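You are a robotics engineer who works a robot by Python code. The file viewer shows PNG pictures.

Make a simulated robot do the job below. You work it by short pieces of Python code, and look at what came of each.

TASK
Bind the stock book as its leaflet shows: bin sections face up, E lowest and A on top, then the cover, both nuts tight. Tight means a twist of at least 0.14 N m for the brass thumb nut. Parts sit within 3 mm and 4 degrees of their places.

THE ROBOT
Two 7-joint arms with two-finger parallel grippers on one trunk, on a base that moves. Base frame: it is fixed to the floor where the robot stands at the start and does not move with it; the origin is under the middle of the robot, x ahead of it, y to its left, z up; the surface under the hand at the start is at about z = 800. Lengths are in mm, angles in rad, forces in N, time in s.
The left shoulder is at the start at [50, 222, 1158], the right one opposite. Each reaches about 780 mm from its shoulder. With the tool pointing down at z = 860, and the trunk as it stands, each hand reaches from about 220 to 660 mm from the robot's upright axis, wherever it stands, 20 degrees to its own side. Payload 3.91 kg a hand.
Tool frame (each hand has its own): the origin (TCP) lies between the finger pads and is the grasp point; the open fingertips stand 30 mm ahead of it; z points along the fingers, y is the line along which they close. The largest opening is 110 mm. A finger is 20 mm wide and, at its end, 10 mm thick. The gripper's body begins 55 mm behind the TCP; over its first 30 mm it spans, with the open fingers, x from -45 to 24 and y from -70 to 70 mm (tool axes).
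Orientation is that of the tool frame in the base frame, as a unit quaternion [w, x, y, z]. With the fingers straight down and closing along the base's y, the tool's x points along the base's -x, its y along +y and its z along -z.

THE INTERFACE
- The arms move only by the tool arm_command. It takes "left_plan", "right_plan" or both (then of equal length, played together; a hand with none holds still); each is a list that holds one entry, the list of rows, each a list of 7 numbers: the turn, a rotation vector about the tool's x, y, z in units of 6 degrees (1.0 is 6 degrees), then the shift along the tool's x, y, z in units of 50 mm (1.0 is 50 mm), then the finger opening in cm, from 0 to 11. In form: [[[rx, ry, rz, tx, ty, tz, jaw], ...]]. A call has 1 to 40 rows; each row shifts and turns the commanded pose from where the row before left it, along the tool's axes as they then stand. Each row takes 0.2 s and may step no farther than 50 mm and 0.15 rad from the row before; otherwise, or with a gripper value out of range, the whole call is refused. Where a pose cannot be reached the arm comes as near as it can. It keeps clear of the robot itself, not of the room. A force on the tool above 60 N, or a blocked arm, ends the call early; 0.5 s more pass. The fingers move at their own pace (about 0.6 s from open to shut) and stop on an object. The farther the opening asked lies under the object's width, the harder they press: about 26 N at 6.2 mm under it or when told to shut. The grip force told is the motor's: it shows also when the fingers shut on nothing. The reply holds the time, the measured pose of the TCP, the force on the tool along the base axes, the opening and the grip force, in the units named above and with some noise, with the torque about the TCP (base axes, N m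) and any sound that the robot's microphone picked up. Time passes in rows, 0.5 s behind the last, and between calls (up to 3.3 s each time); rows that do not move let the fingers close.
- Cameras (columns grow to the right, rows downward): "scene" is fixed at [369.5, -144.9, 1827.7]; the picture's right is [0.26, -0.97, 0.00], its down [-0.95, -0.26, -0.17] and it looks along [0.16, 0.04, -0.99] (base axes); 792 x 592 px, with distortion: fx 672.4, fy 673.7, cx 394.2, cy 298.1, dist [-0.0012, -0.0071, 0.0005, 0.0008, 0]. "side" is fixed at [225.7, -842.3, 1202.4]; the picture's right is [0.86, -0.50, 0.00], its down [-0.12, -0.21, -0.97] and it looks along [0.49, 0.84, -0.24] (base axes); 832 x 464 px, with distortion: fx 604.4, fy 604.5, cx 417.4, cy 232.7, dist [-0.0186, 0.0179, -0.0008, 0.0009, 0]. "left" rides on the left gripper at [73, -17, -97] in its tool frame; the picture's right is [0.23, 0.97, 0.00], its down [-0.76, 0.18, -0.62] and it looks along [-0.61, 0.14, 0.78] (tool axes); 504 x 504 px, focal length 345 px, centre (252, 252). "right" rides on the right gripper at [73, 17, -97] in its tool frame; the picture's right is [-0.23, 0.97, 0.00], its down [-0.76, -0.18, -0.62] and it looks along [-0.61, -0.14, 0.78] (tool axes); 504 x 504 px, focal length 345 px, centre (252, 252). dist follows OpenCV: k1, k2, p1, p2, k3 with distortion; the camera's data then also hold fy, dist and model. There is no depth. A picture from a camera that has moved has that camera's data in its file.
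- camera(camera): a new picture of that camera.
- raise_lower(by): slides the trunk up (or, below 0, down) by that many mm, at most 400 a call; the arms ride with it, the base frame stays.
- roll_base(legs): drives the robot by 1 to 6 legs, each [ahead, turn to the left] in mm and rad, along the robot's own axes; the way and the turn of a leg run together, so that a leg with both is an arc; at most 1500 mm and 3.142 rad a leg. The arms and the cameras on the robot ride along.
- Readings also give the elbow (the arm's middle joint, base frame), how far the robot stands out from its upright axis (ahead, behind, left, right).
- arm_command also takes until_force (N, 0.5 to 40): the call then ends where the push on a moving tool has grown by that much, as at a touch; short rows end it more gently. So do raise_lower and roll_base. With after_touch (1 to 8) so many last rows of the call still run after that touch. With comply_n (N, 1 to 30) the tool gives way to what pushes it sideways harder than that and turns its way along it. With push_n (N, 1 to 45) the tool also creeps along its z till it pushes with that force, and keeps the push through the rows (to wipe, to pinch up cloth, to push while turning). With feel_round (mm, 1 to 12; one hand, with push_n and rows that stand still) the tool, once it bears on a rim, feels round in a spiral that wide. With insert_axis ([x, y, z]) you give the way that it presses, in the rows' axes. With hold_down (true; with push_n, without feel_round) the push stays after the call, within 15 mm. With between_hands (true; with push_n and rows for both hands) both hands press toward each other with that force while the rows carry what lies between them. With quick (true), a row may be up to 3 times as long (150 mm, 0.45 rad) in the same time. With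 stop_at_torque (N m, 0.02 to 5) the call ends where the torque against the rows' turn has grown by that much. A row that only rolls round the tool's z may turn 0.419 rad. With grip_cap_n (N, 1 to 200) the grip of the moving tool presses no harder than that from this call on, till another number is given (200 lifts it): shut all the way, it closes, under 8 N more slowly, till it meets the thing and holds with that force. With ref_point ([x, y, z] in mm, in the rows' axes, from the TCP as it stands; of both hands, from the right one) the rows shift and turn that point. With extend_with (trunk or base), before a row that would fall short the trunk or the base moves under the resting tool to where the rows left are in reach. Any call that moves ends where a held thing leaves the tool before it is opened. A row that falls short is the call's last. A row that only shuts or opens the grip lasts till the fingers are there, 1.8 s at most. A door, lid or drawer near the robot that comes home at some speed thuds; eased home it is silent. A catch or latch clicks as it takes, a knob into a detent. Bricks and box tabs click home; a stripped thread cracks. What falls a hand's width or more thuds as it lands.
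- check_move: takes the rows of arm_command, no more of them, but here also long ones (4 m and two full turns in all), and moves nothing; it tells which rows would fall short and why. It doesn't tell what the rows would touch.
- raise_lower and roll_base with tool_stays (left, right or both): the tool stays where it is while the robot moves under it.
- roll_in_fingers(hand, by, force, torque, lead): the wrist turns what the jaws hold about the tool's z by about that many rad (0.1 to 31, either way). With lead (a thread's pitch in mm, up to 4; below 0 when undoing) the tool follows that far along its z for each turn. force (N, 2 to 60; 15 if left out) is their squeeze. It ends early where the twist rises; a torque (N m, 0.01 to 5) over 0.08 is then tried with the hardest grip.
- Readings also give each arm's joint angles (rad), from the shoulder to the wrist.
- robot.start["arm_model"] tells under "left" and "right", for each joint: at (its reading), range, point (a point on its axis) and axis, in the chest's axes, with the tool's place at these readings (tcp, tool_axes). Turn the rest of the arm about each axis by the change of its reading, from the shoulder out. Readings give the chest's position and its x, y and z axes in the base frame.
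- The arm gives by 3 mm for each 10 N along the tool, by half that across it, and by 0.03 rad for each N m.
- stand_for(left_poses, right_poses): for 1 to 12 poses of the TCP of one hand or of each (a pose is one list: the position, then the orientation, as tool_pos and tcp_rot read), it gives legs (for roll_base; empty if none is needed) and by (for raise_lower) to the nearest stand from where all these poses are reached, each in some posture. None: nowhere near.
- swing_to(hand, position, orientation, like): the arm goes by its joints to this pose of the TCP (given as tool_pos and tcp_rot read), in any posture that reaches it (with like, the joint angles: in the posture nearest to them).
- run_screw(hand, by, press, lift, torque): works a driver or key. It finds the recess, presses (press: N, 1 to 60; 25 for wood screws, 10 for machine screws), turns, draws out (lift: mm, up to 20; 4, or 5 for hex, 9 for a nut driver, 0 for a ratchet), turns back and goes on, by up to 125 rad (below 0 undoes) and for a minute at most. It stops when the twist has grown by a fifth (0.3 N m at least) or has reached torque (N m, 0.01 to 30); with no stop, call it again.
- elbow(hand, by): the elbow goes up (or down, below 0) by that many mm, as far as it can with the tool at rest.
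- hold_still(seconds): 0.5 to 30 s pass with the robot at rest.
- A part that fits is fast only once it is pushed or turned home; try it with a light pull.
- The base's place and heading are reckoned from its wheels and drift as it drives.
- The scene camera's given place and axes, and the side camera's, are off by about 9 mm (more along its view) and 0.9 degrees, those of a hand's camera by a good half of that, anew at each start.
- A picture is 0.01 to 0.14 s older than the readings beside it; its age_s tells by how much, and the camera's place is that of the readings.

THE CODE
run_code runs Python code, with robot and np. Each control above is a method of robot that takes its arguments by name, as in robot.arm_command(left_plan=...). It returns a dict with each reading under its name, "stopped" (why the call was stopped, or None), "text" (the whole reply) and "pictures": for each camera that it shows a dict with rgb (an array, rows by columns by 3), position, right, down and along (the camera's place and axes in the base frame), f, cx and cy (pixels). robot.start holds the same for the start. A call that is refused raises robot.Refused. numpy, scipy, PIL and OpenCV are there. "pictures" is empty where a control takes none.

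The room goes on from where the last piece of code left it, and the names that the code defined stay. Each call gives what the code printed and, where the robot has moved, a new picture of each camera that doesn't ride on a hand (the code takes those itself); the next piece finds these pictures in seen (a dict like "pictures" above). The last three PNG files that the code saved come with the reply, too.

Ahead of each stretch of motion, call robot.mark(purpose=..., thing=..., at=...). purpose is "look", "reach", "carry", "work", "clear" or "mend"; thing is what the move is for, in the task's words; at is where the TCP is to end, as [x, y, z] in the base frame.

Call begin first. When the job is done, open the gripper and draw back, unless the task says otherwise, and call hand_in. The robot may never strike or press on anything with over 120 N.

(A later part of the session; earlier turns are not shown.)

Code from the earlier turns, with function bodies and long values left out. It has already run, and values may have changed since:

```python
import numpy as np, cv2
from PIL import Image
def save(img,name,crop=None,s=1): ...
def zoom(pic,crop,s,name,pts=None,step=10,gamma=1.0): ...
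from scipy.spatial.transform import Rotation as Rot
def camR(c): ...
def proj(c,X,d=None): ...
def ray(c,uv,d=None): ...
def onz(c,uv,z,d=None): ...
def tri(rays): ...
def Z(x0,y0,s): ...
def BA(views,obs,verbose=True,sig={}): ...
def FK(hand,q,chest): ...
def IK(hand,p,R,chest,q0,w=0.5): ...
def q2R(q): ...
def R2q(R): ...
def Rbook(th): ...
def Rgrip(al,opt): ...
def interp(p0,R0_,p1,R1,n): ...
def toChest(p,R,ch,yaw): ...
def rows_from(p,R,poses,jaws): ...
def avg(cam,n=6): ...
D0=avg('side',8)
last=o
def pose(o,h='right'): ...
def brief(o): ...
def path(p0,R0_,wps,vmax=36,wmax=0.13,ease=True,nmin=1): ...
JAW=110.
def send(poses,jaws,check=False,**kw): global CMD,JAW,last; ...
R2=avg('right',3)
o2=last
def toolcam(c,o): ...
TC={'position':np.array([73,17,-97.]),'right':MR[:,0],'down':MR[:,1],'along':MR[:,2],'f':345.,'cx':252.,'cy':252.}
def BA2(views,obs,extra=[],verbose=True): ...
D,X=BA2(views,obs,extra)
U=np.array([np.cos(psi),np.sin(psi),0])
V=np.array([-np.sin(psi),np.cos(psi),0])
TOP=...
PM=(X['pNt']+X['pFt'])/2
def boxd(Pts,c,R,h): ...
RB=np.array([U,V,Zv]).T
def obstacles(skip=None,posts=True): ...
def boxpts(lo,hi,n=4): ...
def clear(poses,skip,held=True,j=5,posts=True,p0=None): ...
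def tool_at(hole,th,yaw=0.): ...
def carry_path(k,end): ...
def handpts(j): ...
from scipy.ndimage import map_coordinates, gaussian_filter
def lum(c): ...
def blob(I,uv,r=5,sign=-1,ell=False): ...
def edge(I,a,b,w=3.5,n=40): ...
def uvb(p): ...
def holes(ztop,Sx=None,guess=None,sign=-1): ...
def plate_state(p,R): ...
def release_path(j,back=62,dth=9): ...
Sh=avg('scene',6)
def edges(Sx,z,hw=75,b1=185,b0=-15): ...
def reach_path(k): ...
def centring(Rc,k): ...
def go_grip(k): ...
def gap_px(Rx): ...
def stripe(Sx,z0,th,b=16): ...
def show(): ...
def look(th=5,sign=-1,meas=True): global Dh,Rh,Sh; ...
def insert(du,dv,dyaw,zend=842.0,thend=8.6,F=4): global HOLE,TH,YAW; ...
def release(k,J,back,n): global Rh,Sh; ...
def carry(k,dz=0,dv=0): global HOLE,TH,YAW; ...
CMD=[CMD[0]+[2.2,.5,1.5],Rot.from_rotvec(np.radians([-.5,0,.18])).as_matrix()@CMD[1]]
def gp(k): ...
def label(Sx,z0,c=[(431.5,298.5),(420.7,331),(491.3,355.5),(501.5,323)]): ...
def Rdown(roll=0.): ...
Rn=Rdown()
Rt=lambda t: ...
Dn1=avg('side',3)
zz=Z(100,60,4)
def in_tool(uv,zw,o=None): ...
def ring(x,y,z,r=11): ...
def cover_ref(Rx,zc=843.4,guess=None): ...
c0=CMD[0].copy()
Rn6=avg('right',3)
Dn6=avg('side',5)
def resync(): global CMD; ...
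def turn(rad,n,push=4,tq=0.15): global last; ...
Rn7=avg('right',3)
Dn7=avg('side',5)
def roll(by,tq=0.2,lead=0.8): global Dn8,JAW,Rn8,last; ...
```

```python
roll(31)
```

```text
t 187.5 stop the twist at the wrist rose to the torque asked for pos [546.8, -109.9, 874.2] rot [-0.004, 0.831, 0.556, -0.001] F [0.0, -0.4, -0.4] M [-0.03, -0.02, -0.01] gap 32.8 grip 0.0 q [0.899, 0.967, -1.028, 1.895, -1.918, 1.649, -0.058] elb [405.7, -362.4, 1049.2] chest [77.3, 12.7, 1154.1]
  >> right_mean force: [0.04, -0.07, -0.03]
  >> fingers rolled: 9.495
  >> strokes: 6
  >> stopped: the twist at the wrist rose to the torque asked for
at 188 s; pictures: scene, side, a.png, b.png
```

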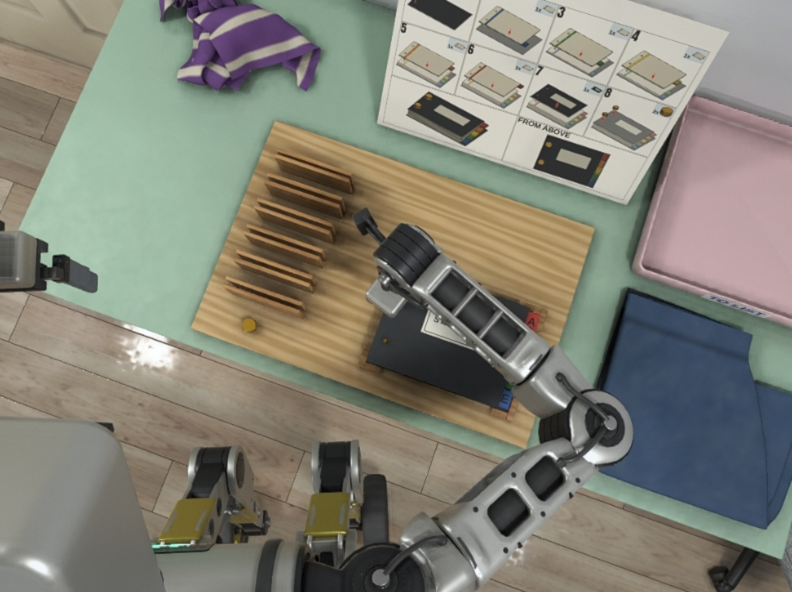

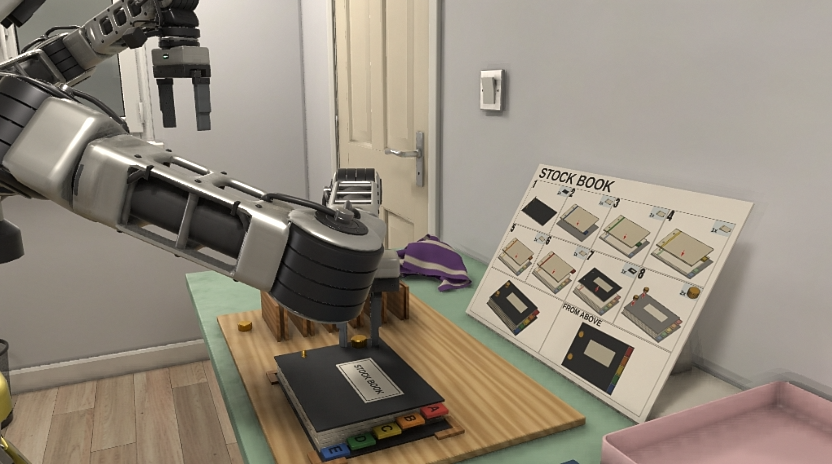

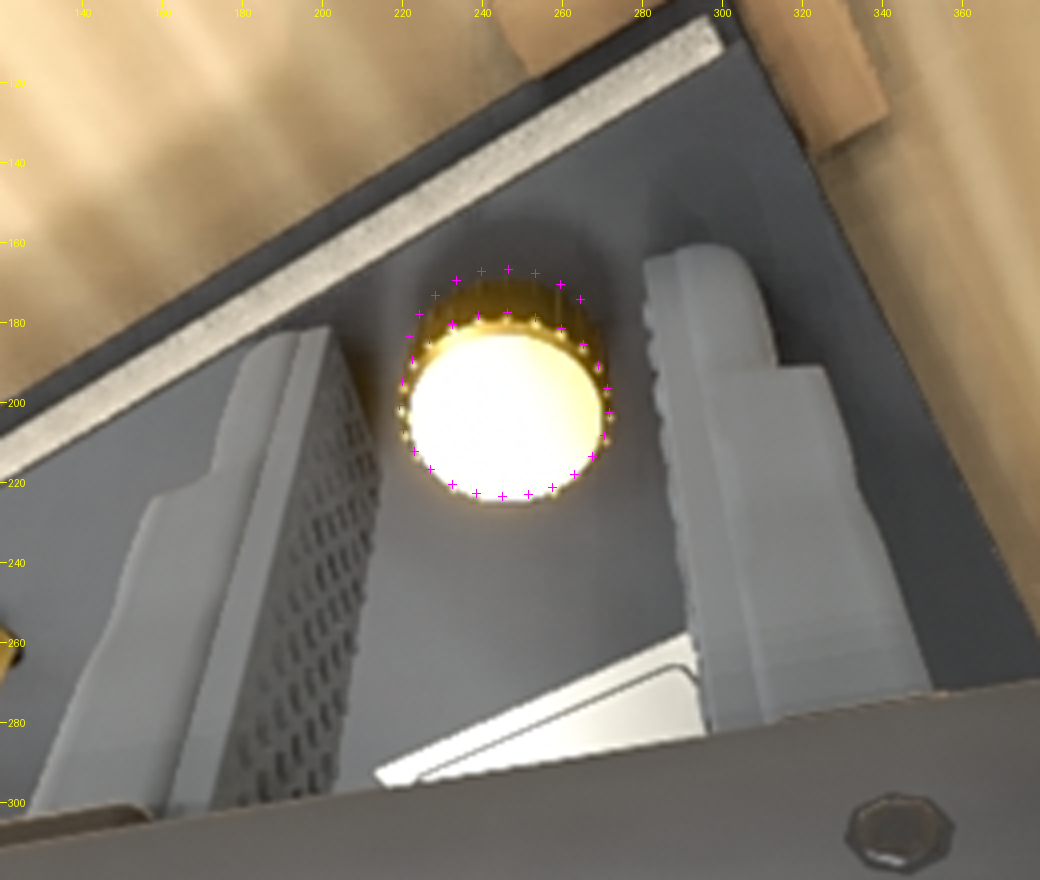

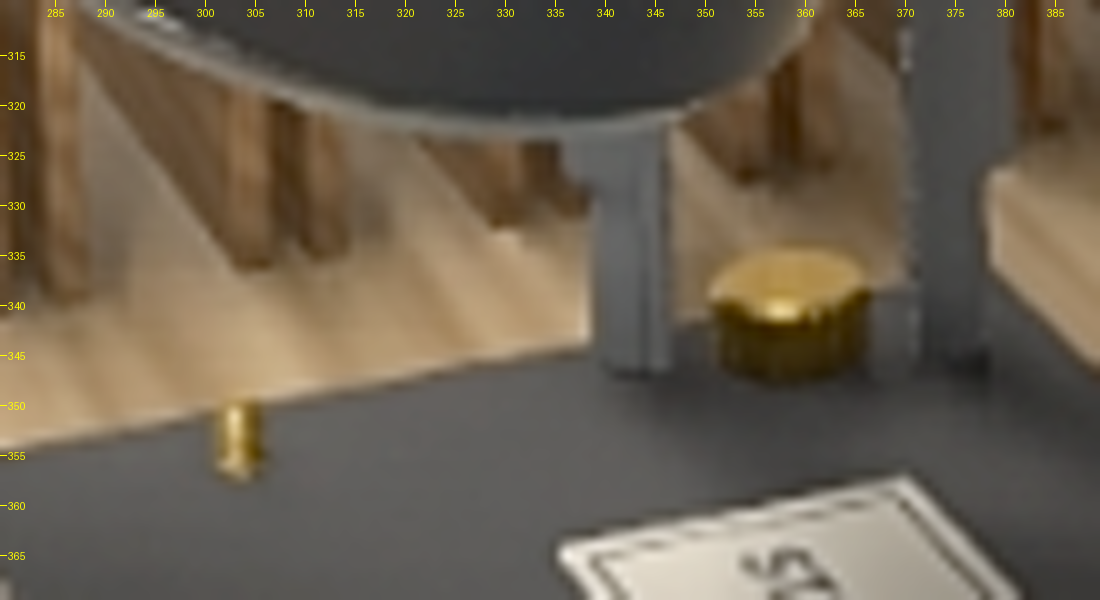

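```python
Sx=avg('scene',6);Dx=avg('side',6)
a=zoom(Dn6,(260,325,470,464),5,None,step=10,gamma=.7);b=zoom(Dx,(260,325,470,464),5,None,step=10,gamma=.7)
I=Image.new('RGB',(1050,1390));I.paste(a,(0,0));I.paste(b,(0,695));I.save('a.png')
a=zoom(Sh,(350,320,430,385),9,None,step=5,gamma=.7);b=zoom(Sx,(350,320,430,385),9,None,step=5,gamma=.7)
I=Image.new('RGB',(1440,585));I.paste(a,(0,0));I.paste(b,(720,0));I.save('b.png')
zoom(Rn8,(0,0,504,330),3,'c.png',step=20,gamma=.8)
```

```text
at 188 s; pictures: a.png, b.png, c.png
```

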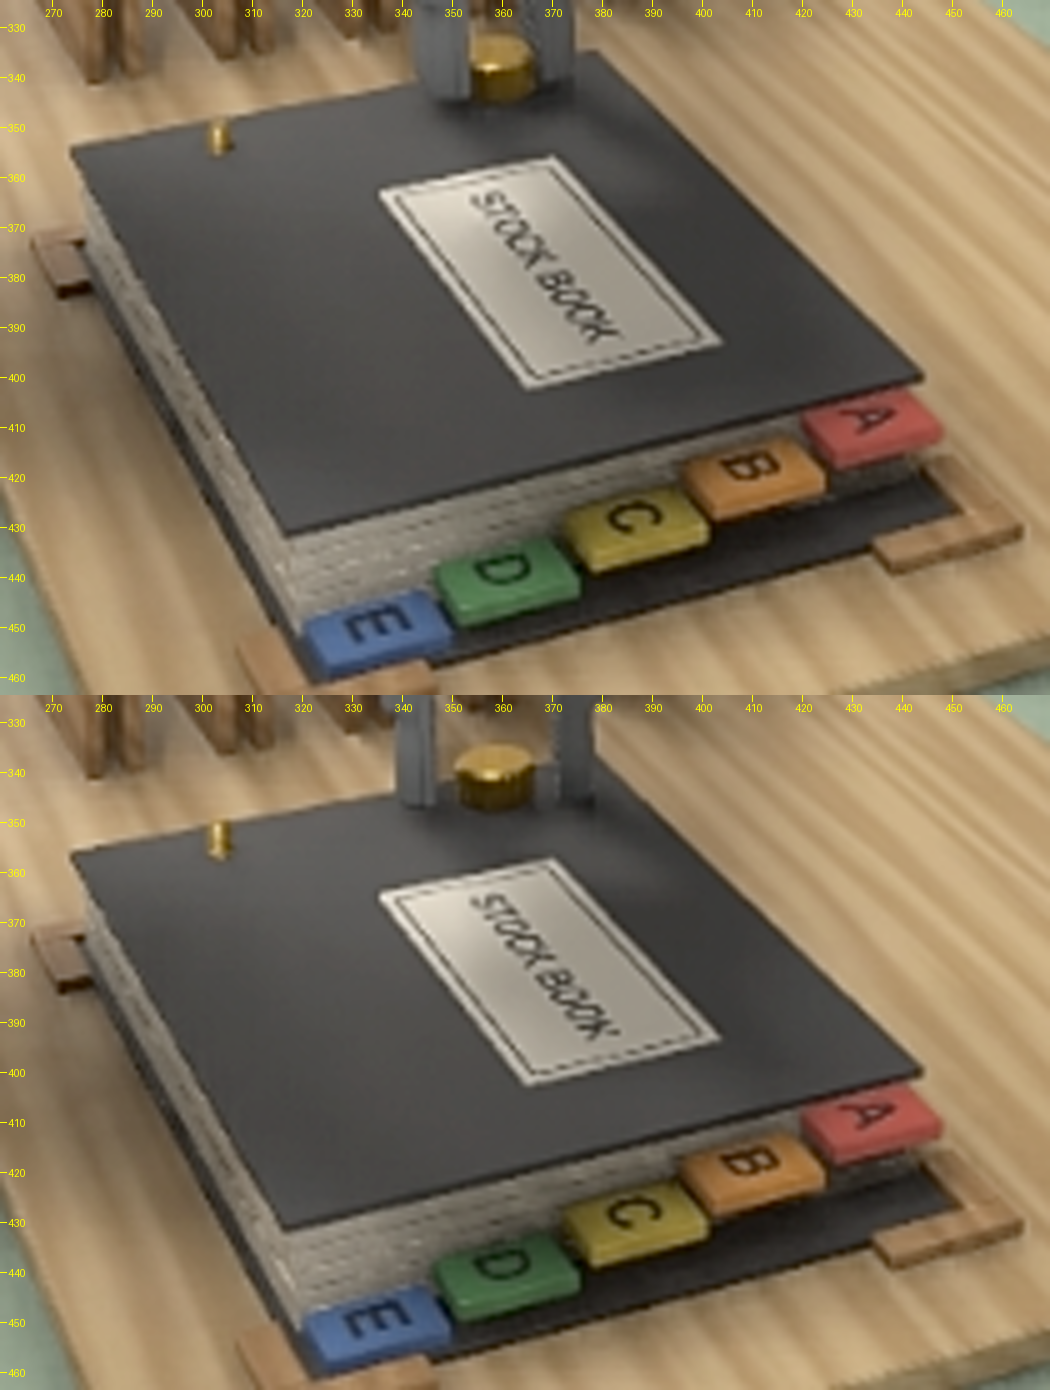

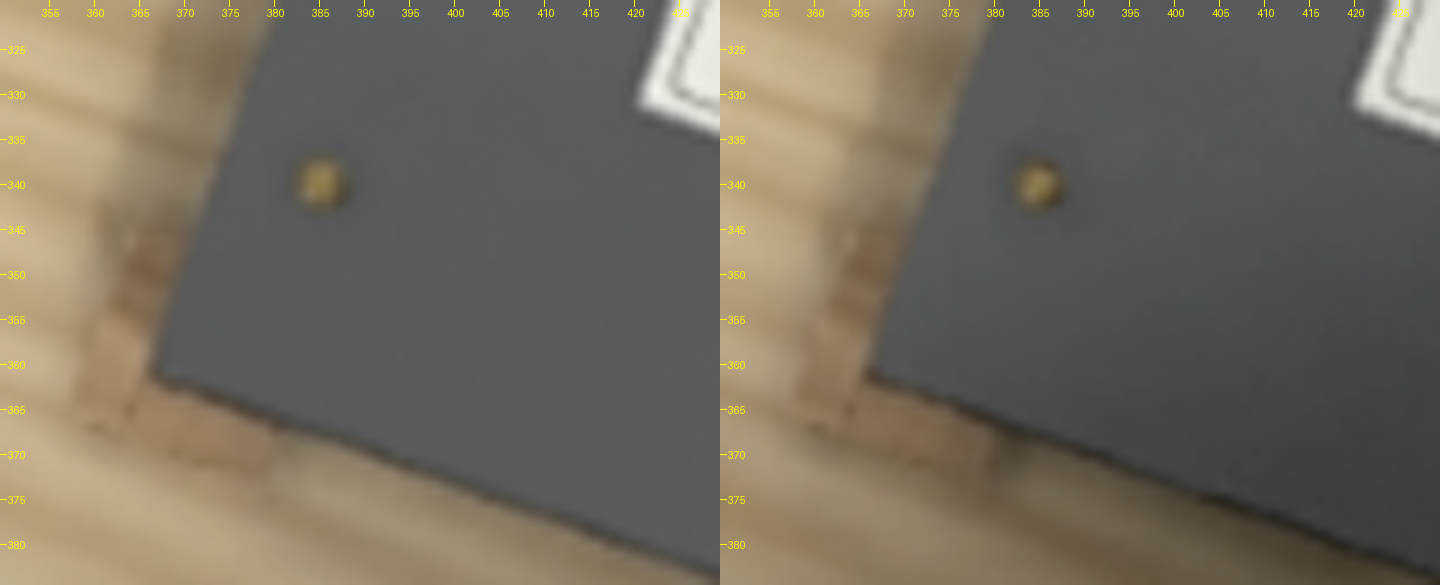

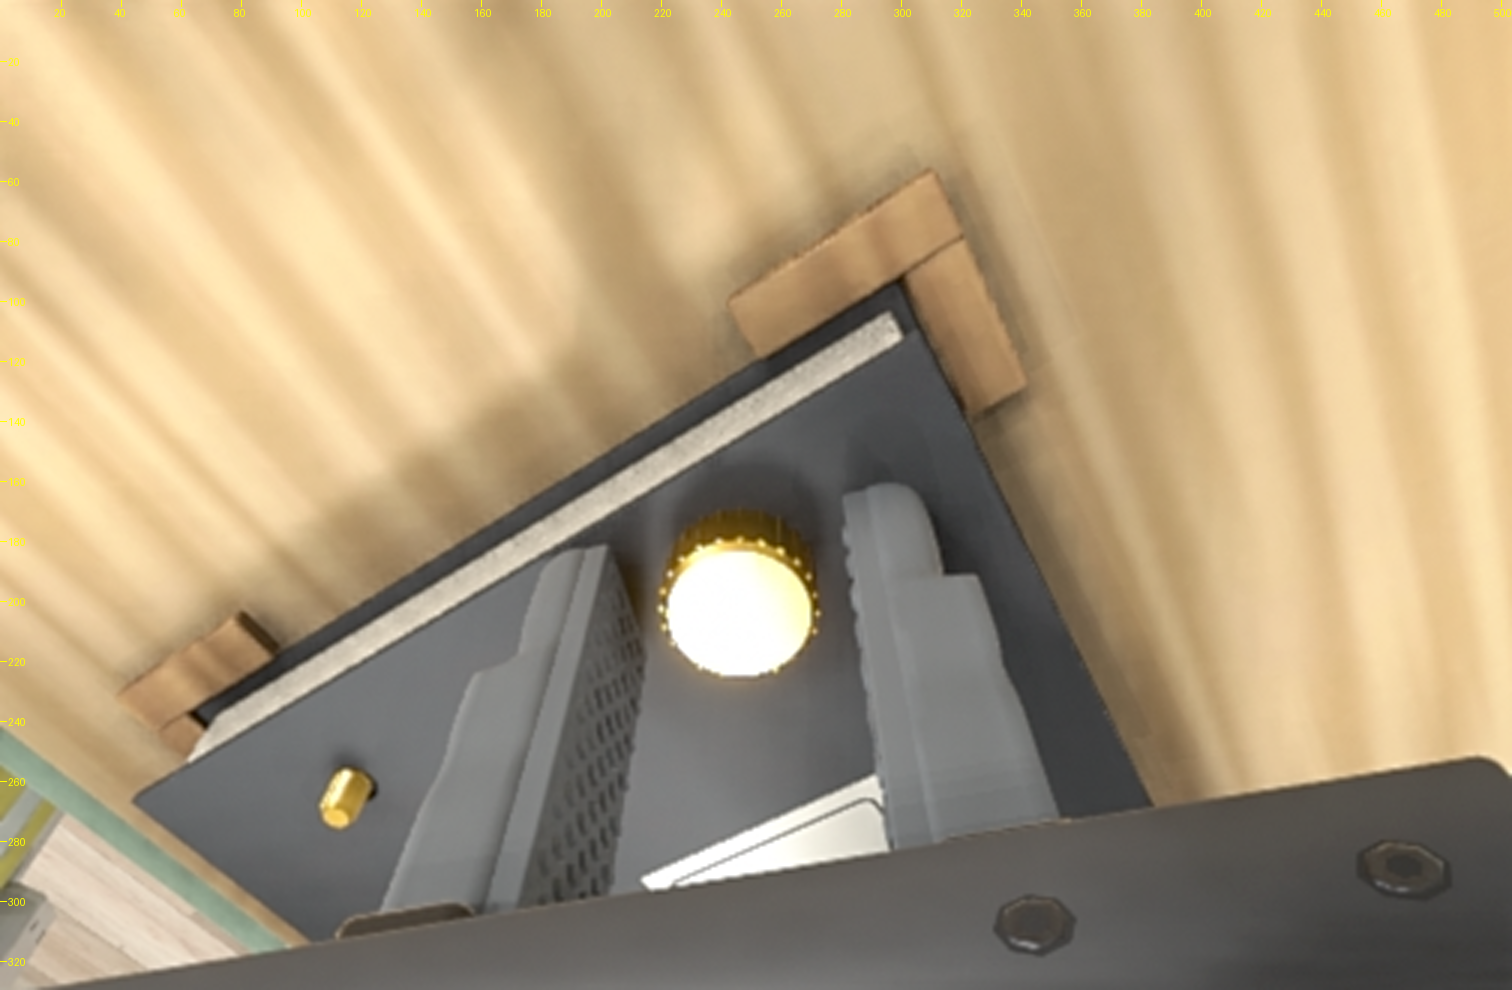

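```python
ims=[zoom(c,(262,340,318,392),9,None,step=5,gamma=.6) for c in (D0,Dn6,Dx)]
ims2=[zoom(c,(335,322,391,358),9,None,step=5,gamma=.5) for c in (Dn1,Dn6,Dx)]
I=Image.new('RGB',(504*3,468+324))
for i in range(3): I.paste(ims[i],(504*i,0));I.paste(ims2[i],(504*i,468))
I.save('a.png')
zoom(Rn8,(200,130,300,235),9,'b.png',step=10,gamma=.6)
```

```text
at 188 s; pictures: a.png, b.png
```

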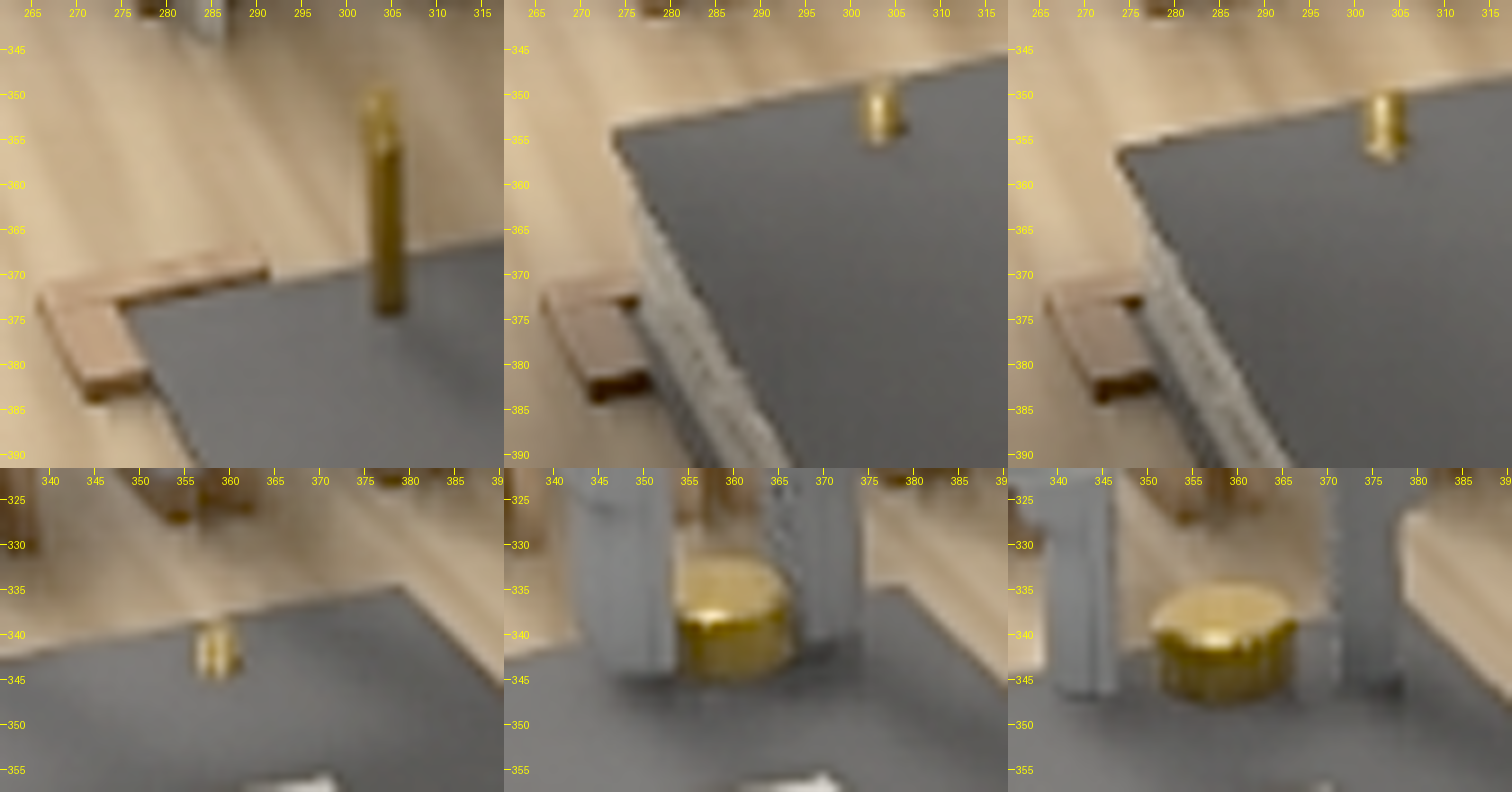

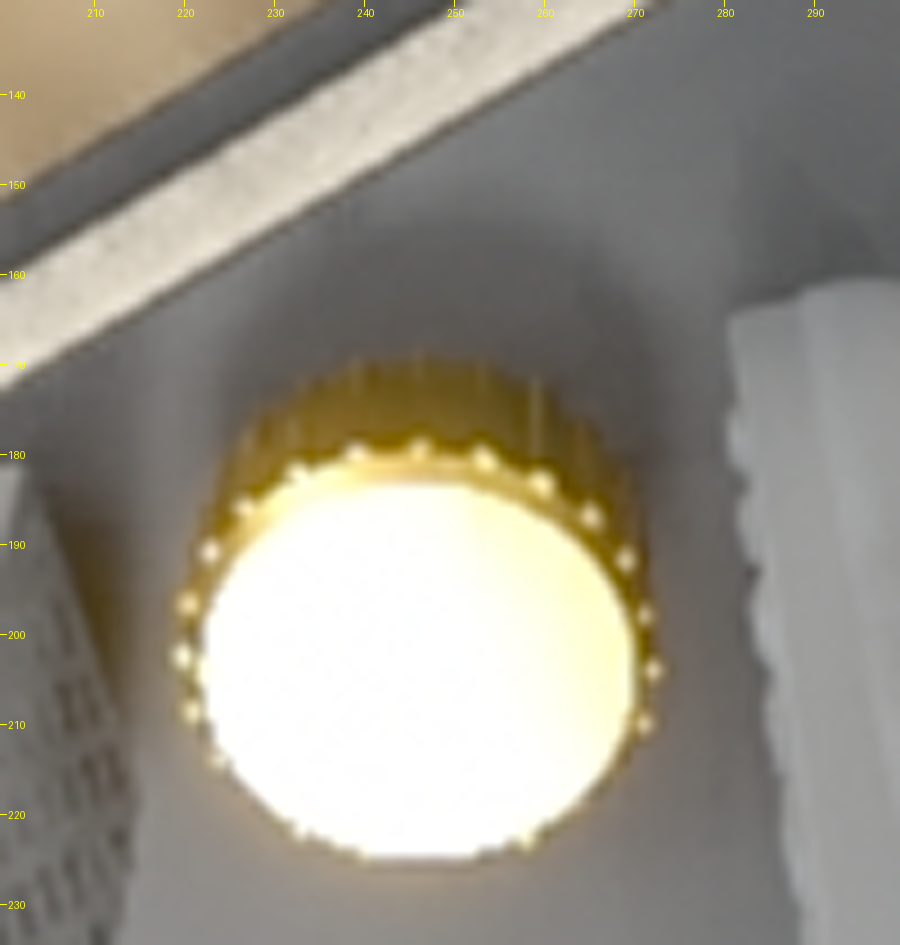

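```python
def line(I,a,b,w=2.0):
    e=edge(I,a,b,w=w,n=30);c=e.mean(0);d=np.linalg.svd(e-c)[2][0];return c,d
def isect(l1_,l2_):
    t=np.linalg.solve(np.c_[l1_[1],-l2_[1]],l2_[0]-l1_[0]);return l1_[0]+t[0]*l1_[1]
def quad(I,c,w=2.0,f=(.12,.88)):
    c=np.array(c,float);Ls=[line(I,c[i]+(c[(i+1)%4]-c[i])*f[0],c[i]+(c[(i+1)%4]-c[i])*f[1],w) for i in range(4)]
    return np.array([isect(Ls[i-1],Ls[i]) for i in range(4)])
qs=quad(lum(Sh),[(431.5,298.5),(420.7,331),(491.3,355.5),(501.5,323)])
for nm,Dd,c in (('before',Dn6,[(370.3,355.7),(335,362.5),(365,402.5),(404,393)]),('after',Dx,[(370.3,357),(335,364),(365,403),(403.7,393.3)])):
    qd=quad(lum(Dd),c,w=1.6);print(nm,qd.tolist())
    print(np.array([tri([ray(Sh,a,D['scene']),ray(Dd,b,D['side'])]) for a,b in zip(qs,qd)]))
zq=Z(260,325,5)
print('tab-end corners',tri([ray(Sh,(529.8,307.3),D['scene']),ray(Dx,zq(923,1070-695),D['side'])]),tri([ray(Sh,(498.5,407.3),D['scene']),ray(Dx,zq(284,1228-695),D['side'])]))
print('spine corner',tri([ray(Sx,(366,360.7),D['scene']),ray(Dx,(273.3,356),D['side'])]),tri([ray(Sh,(366.3,360.7),D['scene']),ray(Dn6,(273.3,354),D['side'])]))
print('rows for z',[(z,proj(Dx,np.r_[X['pFt'][:2],z],D['side'])[0].round(1).tolist()) for z in (838,841,848,851)])
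print('front rim rows',[(z,proj(Dx,np.r_[X['pFt'][:2]-11*np.array([.4,.916]),z],D['side'])[0].round(1).tolist()) for z in (838,841,848,851)])
I=lum(R2)
for row in (60,100,140):
    pr=I[row];gr=np.gradient(gaussian_filter(pr,.6));a=200+np.argmax(gr[200:260]);b=a+np.argmin(gr[a:a+16]);f=lambda i,s:i+(gr[i+1]-gr[i-1])*-.5/(gr[i+1]+gr[i-1]-2*gr[i])
    print('section thickness',in_tool((f(b,-1),row),1012,o2)[0][1]-in_tool((f(a,1),row),1012,o2)[0][1])
```

```text
before [[370.3175123397786, 355.73090608053064], [334.9049028623514, 362.8847843935814], [364.9501213210759, 402.37173901571515], [404.2814417796349, 393.15531887064355]]
[[ 544.2  -152.93  842.37]
 [ 493.88 -149.53  842.4 ]
 [ 486.32 -259.61  840.38]
 [ 536.68 -263.1   840.31]]
after [[370.32788160404664, 357.2391883478063], [334.85571843898754, 364.28675187253], [364.7923635481601, 402.72340887595686], [404.09138045569614, 393.49897757267803]]
[[ 544.4  -152.88  840.13]
 [ 493.95 -149.48  840.39]
 [ 486.25 -259.61  839.98]
 [ 536.6  -263.09  839.91]]
tab-end corners [ 571.66 -296.99  838.56] [ 416.78 -287.28  839.31]
spine corner [430.63 -83.72 840.19] [430.59 -84.36 843.41]
rows for z [(838, [359.0, 346.3]), (841, [359.0, 344.4]), (848, [358.8, 339.8]), (851, [358.8, 337.8])]
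front rim rows [(838, [359.1, 349.6]), (841, [359.1, 347.6]), (848, [358.9, 343.0]), (851, [358.9, 341.0])]
section thickness 4.930753416848695
section thickness 4.882677500558287
section thickness 4.916557585920826
at 188 s; pictures: none, as the robot has not moved
```

```python
z8=Z(0,0,3);o8=last
ref_post=in_tool(z8(337,817),850.6,o8)[1];ref_corner=in_tool(z8(133,801),842.6,o8)[1];ref_far=in_tool(z8(918,329),842.6,o8)[1];ref_nut=in_tool(z8(739,611),853.3,o8)[1]
print(ref_post,ref_corner,ref_far,ref_nut,uvb(ref_corner)-uvb(ref_post),uvb(ref_nut)-uvb(ref_post),np.linalg.norm(ref_far-ref_corner))
R2n=Rdown(-1.15);p0,R0_=CMD;rv=Rot.from_matrix(R2n@R0_.T).as_rotvec();Rt=lambda t:Rot.from_rotvec(rv*t).as_matrix()@R0_
N2=np.array([438.3,102.6,845.3]);pre=N2+[0,0,52]
pp=path(p0,R0_,[(p0+[0,0,22],R0_),(p0+(pre-p0)*.25+[0,0,44],Rt(.3)),(p0+(pre-p0)*.8+[0,0,30],Rt(.82)),(pre,R2n)],vmax=36,wmax=.135)
B=obstacles(posts=False);B['book']=(np.r_[(PM-85*V)[:2],829],RB,np.array([78,103,14.5]))
print([round(min(boxd(p_+handpts(36)@R_.T,*b).min() for b in B.values())) for p_,R_ in pp+[(N2,R2n)]])
robot.mark(purpose='reach',thing='second brass thumb nut',at=N2.tolist())
send(pp,36,check=True)
Rm1=avg('right',3);om1=last
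zoom(Rm1,(100,60,400,320),4,'a.png',step=20,gamma=.8)
```

```text
[ 468.11 -104.43  850.6 ] [433.95 -84.71 842.6 ] [585.29 -94.75 842.6 ] [ 546.74 -109.84  853.3 ] [-35.48  17.23] [78.82  0.23] 151.67546883805082
[18, 39, 46, 51, 56, 40, 24, 20, 19, 19, 16, 7, 14, 5]
t 190.6 stop None pos [439.1, 100.5, 895.5] rot [-0.001, 0.239, 0.971, 0.0] F [-1.1, -0.8, -0.6] M [0.0, -0.01, 0.02] gap 35.7 grip 0.1 q [1.201, 0.36, -1.4, 1.862, -1.892, 1.698, -0.897] elb [473.1, -184.5, 1055.5] chest [77.3, 12.6, 1154.6]
  >> right joints allow a turn about the tool's z of: [4.014, -2.094]
   rows 13 err [ 0.8 -2.1 -1.8] [0.03 0.11 0.55]
at 191 s; pictures: scene, side, a.png
```

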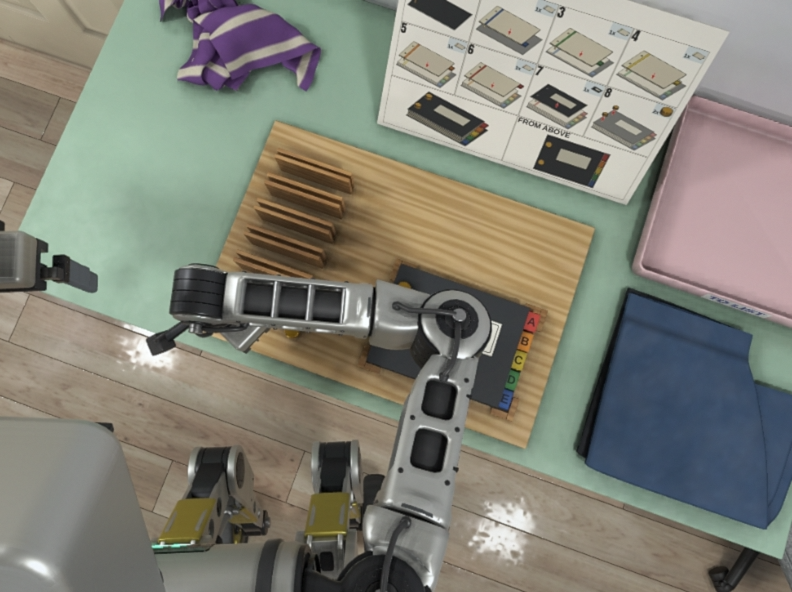

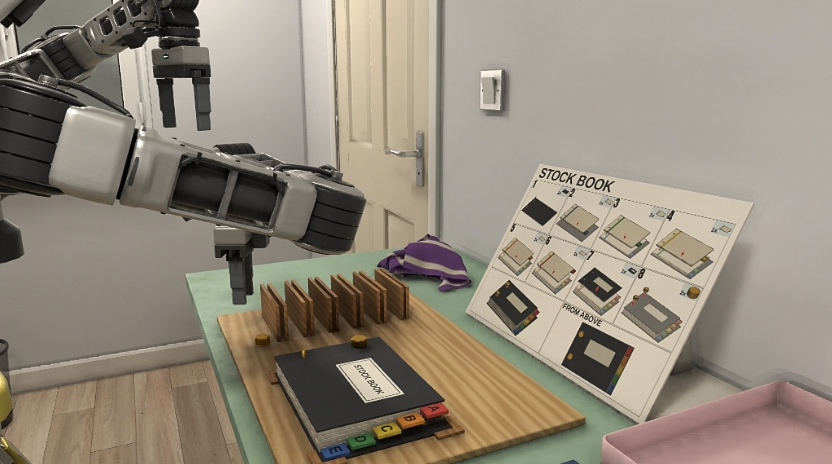

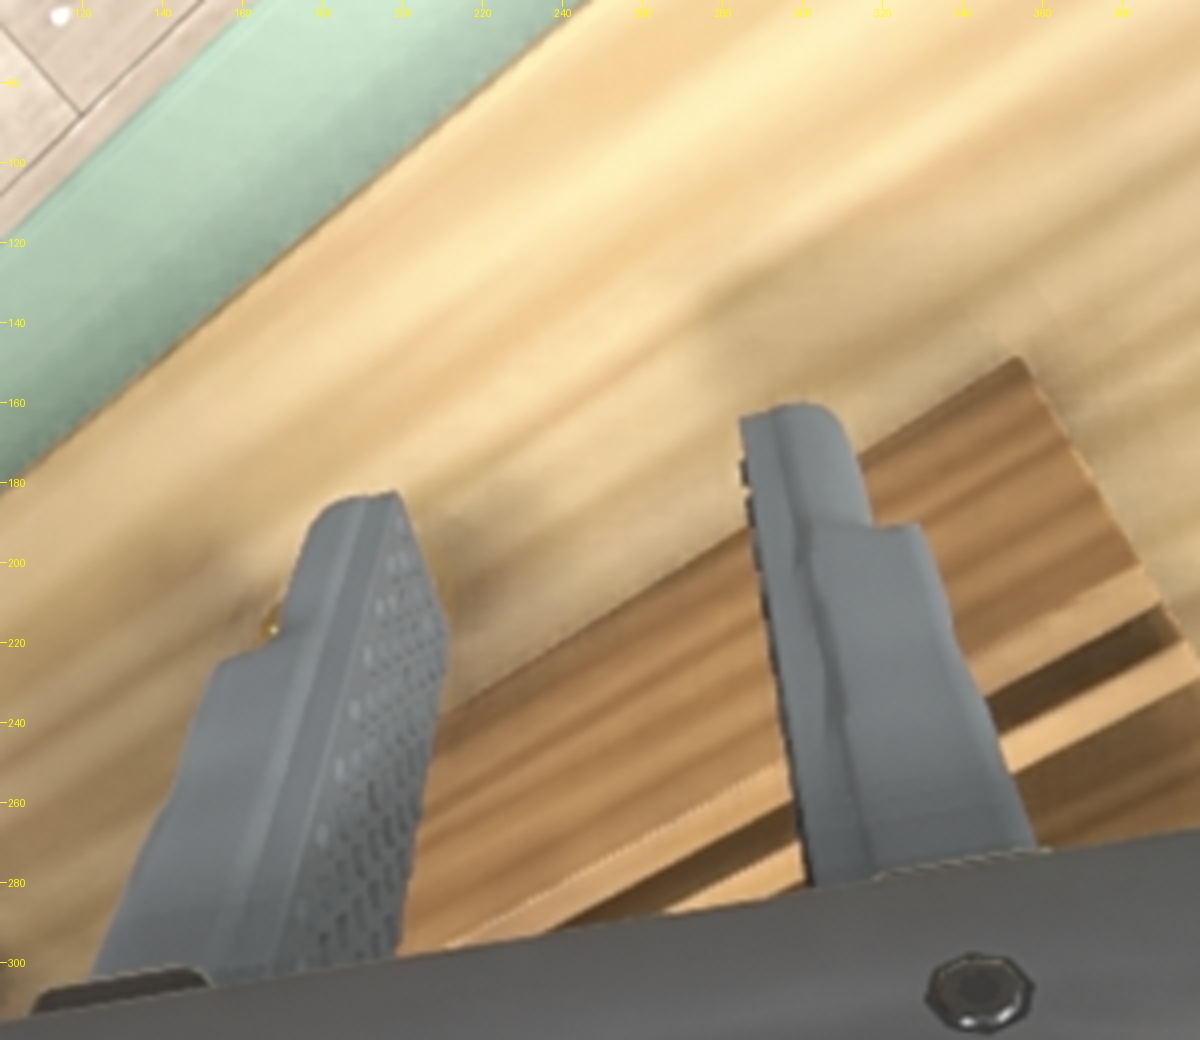

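```python
print(last['text'])
Sy=avg('scene',6);Dy=avg('side',6)
zoom(Sy,(220,290,340,380),9,'a.png',step=10,gamma=.8)
zoom(Dy,(215,270,335,380),9,'b.png',step=10,gamma=.8)
Lq=avg('left',2);zoom(Lq,(0,0,504,504),2,'c.png',step=20)
```

```text
clock: 190.6
left_tool_pos: [398.3, 258.3, 1161.0]
left_tcp_rot: [0.0, -0.156, 0.988, -0.001]
left_force: [-0.2, 0.3, -0.6]
left_moment: [0.0, 0.01, 0.0]
left_finger_gap: 110.0
left_finger_force: 0.1
left_joint angles: [1.927, 0.648, -1.342, 1.808, -1.169, 1.916, -1.874]
left_elbow: [227.2, 465.0, 1248.9]
right_tool_pos: [439.1, 100.5, 895.5]
right_tcp_rot: [-0.001, 0.239, 0.971, 0.0]
right_force: [-1.1, -0.8, -0.6]
right_moment: [0.0, -0.01, 0.02]
right_finger_gap: 35.7
right_finger_force: 0.1
right_joint angles: [1.201, 0.36, -1.4, 1.862, -1.892, 1.698, -0.897]
right_elbow: [473.1, -184.5, 1055.5]
right joints allow a turn about the tool's z of: [4.014, -2.094]
trunk travel left (down, up): [-396.0, 86.0]
robot x, y, heading: [76.6, 10.7, 0.309]
stands out: [427.0, 293.0, 451.0, 366.0]
chest position: [77.3, 12.6, 1154.6]
chest axes: [[0.952, 0.3061, 0.0], [-0.3061, 0.952, 0.0001], [0.0, -0.0001, 1.0]]
at 191 s; pictures: a.png, b.png, c.png
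```

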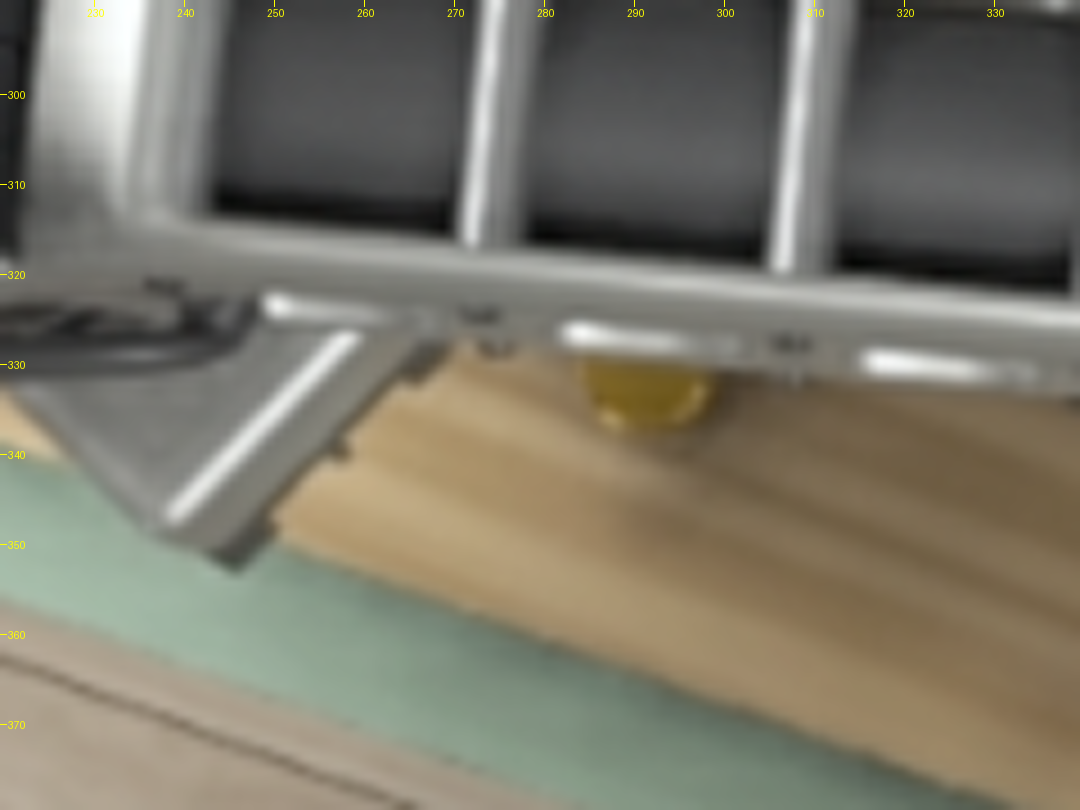

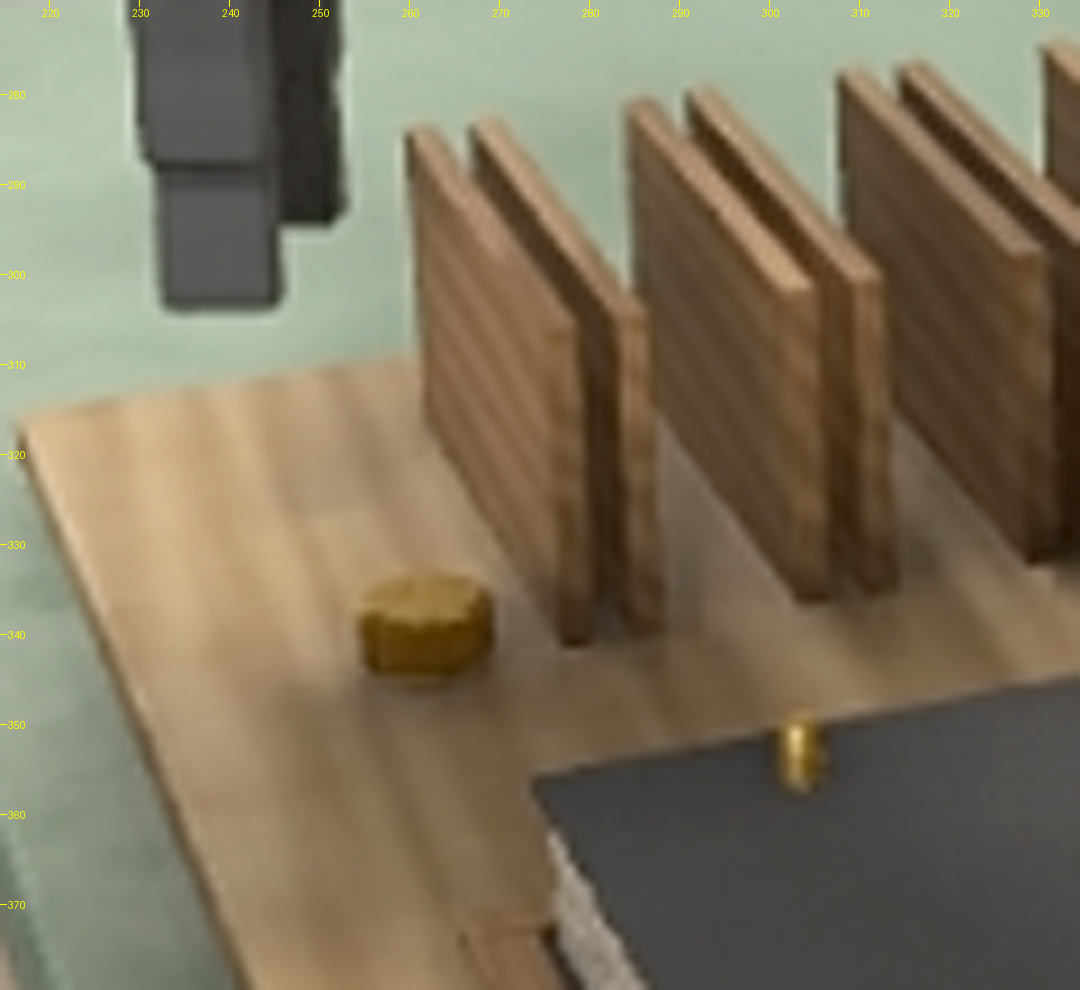

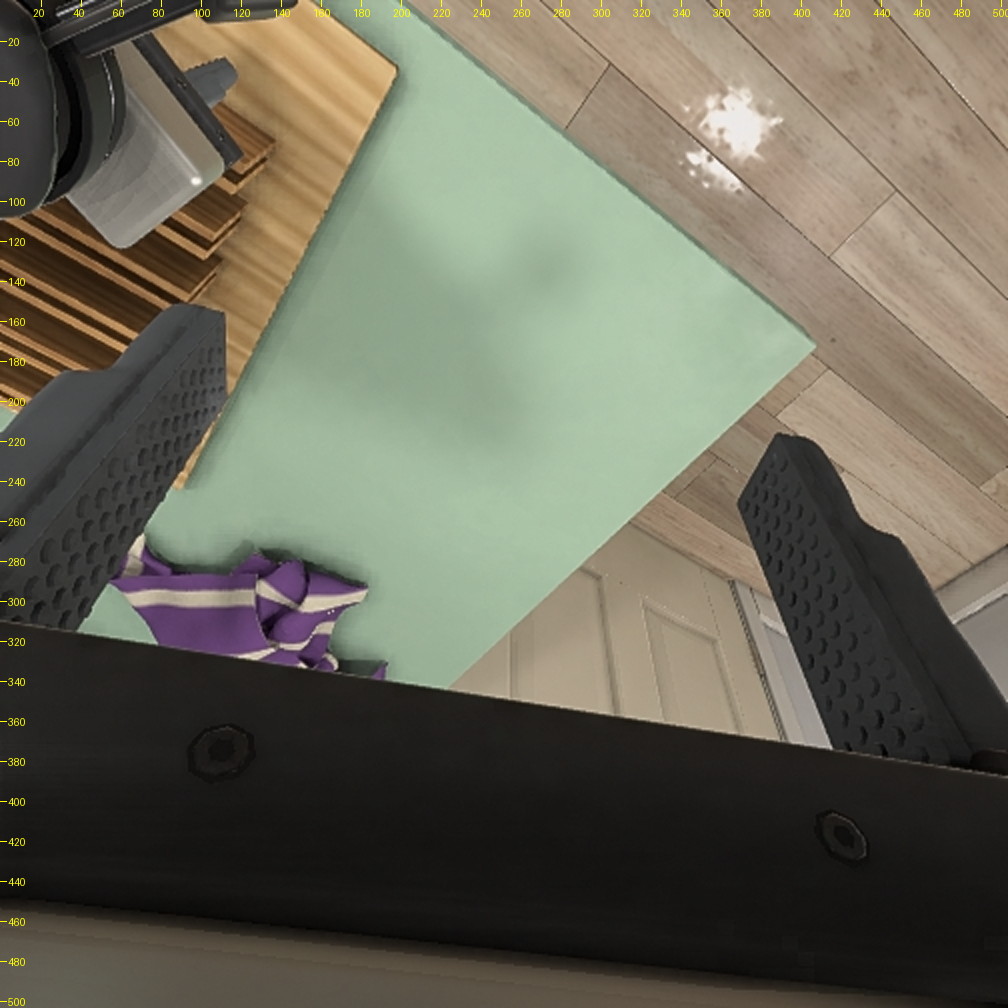

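```python
n2=tri([ray(Sy,(291.5,330.0),D['scene']),ray(Dy,(261.7,336.2),D['side'])]);print(n2,onz(Sy,(291.5,330),820.7,D['scene']),onz(Dy,(261.7,336.2),820.7,D['side']))
print('to slot centre',(n2-TOP['B'])@U,(n2-TOP['B'])@V)
zs=Z(215,270,9)
for uv in [(563,645),(590,645),(423,418),(565,322),(408,135)]:
    w=onz(Dy,zs(*uv),810.5,D['side']);print(uv,(w-TOP['B'])@U,(w-TOP['B'])@V)
w=in_tool(zz(1018,356),812.5)[1];print('wall corner by hand cam',w,(w-TOP['B'])@U,(w-TOP['B'])@V)
p,R=pose(last);print('nut in hand cam',proj(TC,R.T@(n2+[0,0,2]-p),D['right']))
for roll_ in (-1.15,-1.35,-1.5):
    Rr=Rdown(roll_);B=obstacles(posts=False);print(roll_,[round(float(boxd(np.r_[n2[:2],z]+handpts(34)@Rr.T,*B['wallB']).min()),1) for z in (895,870,845.3)])
```

```text
[446.92  38.58 819.89] [446.34  38.55 820.7 ] [446.97  36.6  820.7 ]
to slot centre -31.283829837397036 -49.44438703602399
(563, 645) -9.078014440465452 -57.20782962830127
(590, 645) -4.8344632160400165 -59.24178373424487
(423, 418) -9.091628823362111 61.56018254204914
(565, 322) 27.72264500005394 102.33809734521913
(408, 135) 23.131957605349587 236.59424330098125
wall corner by hand cam [478.66 145.06 812.5 ] -7.237677110794045 59.03038882303426
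nut in hand cam [[180.25 225.03]]
-1.15 [1.1, -0.9, -0.9]
-1.35 [5.6, 4.5, 4.5]
-1.5 [9.4, 9.0, 9.0]
at 191 s; pictures: none, as the robot has not moved
```

```python
R2n=Rdown(-np.pi/2);resync()
N2=np.array([447.6,37.0,845.3])
robot.mark(purpose='reach',thing='second brass thumb nut',at=N2.tolist())
pp=path(*CMD,[(N2+[0,0,32],R2n)],vmax=25,wmax=.12)
B=obstacles(posts=False);print([round(min(boxd(p_+handpts(36)@R_.T,*b).min() for b in B.values())) for p_,R_ in pp])
send(pp,36)
Rm1=avg('right',3);om1=last;Dm1=avg('side',3)
zoom(Rm1,(170,120,330,260),7,'a.png',step=10,gamma=.9,pts=np.vstack([ring(0,0,54.5)]))
```

```text
[13, 12, 11, 10, 10]
t 192.5 stop None pos [444.4, 36.7, 879.1] rot [0.001, 0.039, 0.999, 0.001] F [0.1, 0.3, -0.5] M [0.0, -0.02, 0.02] gap 35.7 grip 0.1 q [1.192, 0.586, -1.45, 2.019, -1.897, 1.621, -1.347] elb [471.2, -250.1, 1060.8] chest [77.3, 12.8, 1154.6]
  >> right joints allow a turn about the tool's z of: [4.538, -1.745]
   rows 5 err [-3.2 -0.3  1.8] [ 0.11 -0.12 -0.37]
at 192 s; pictures: scene, side, a.png
```

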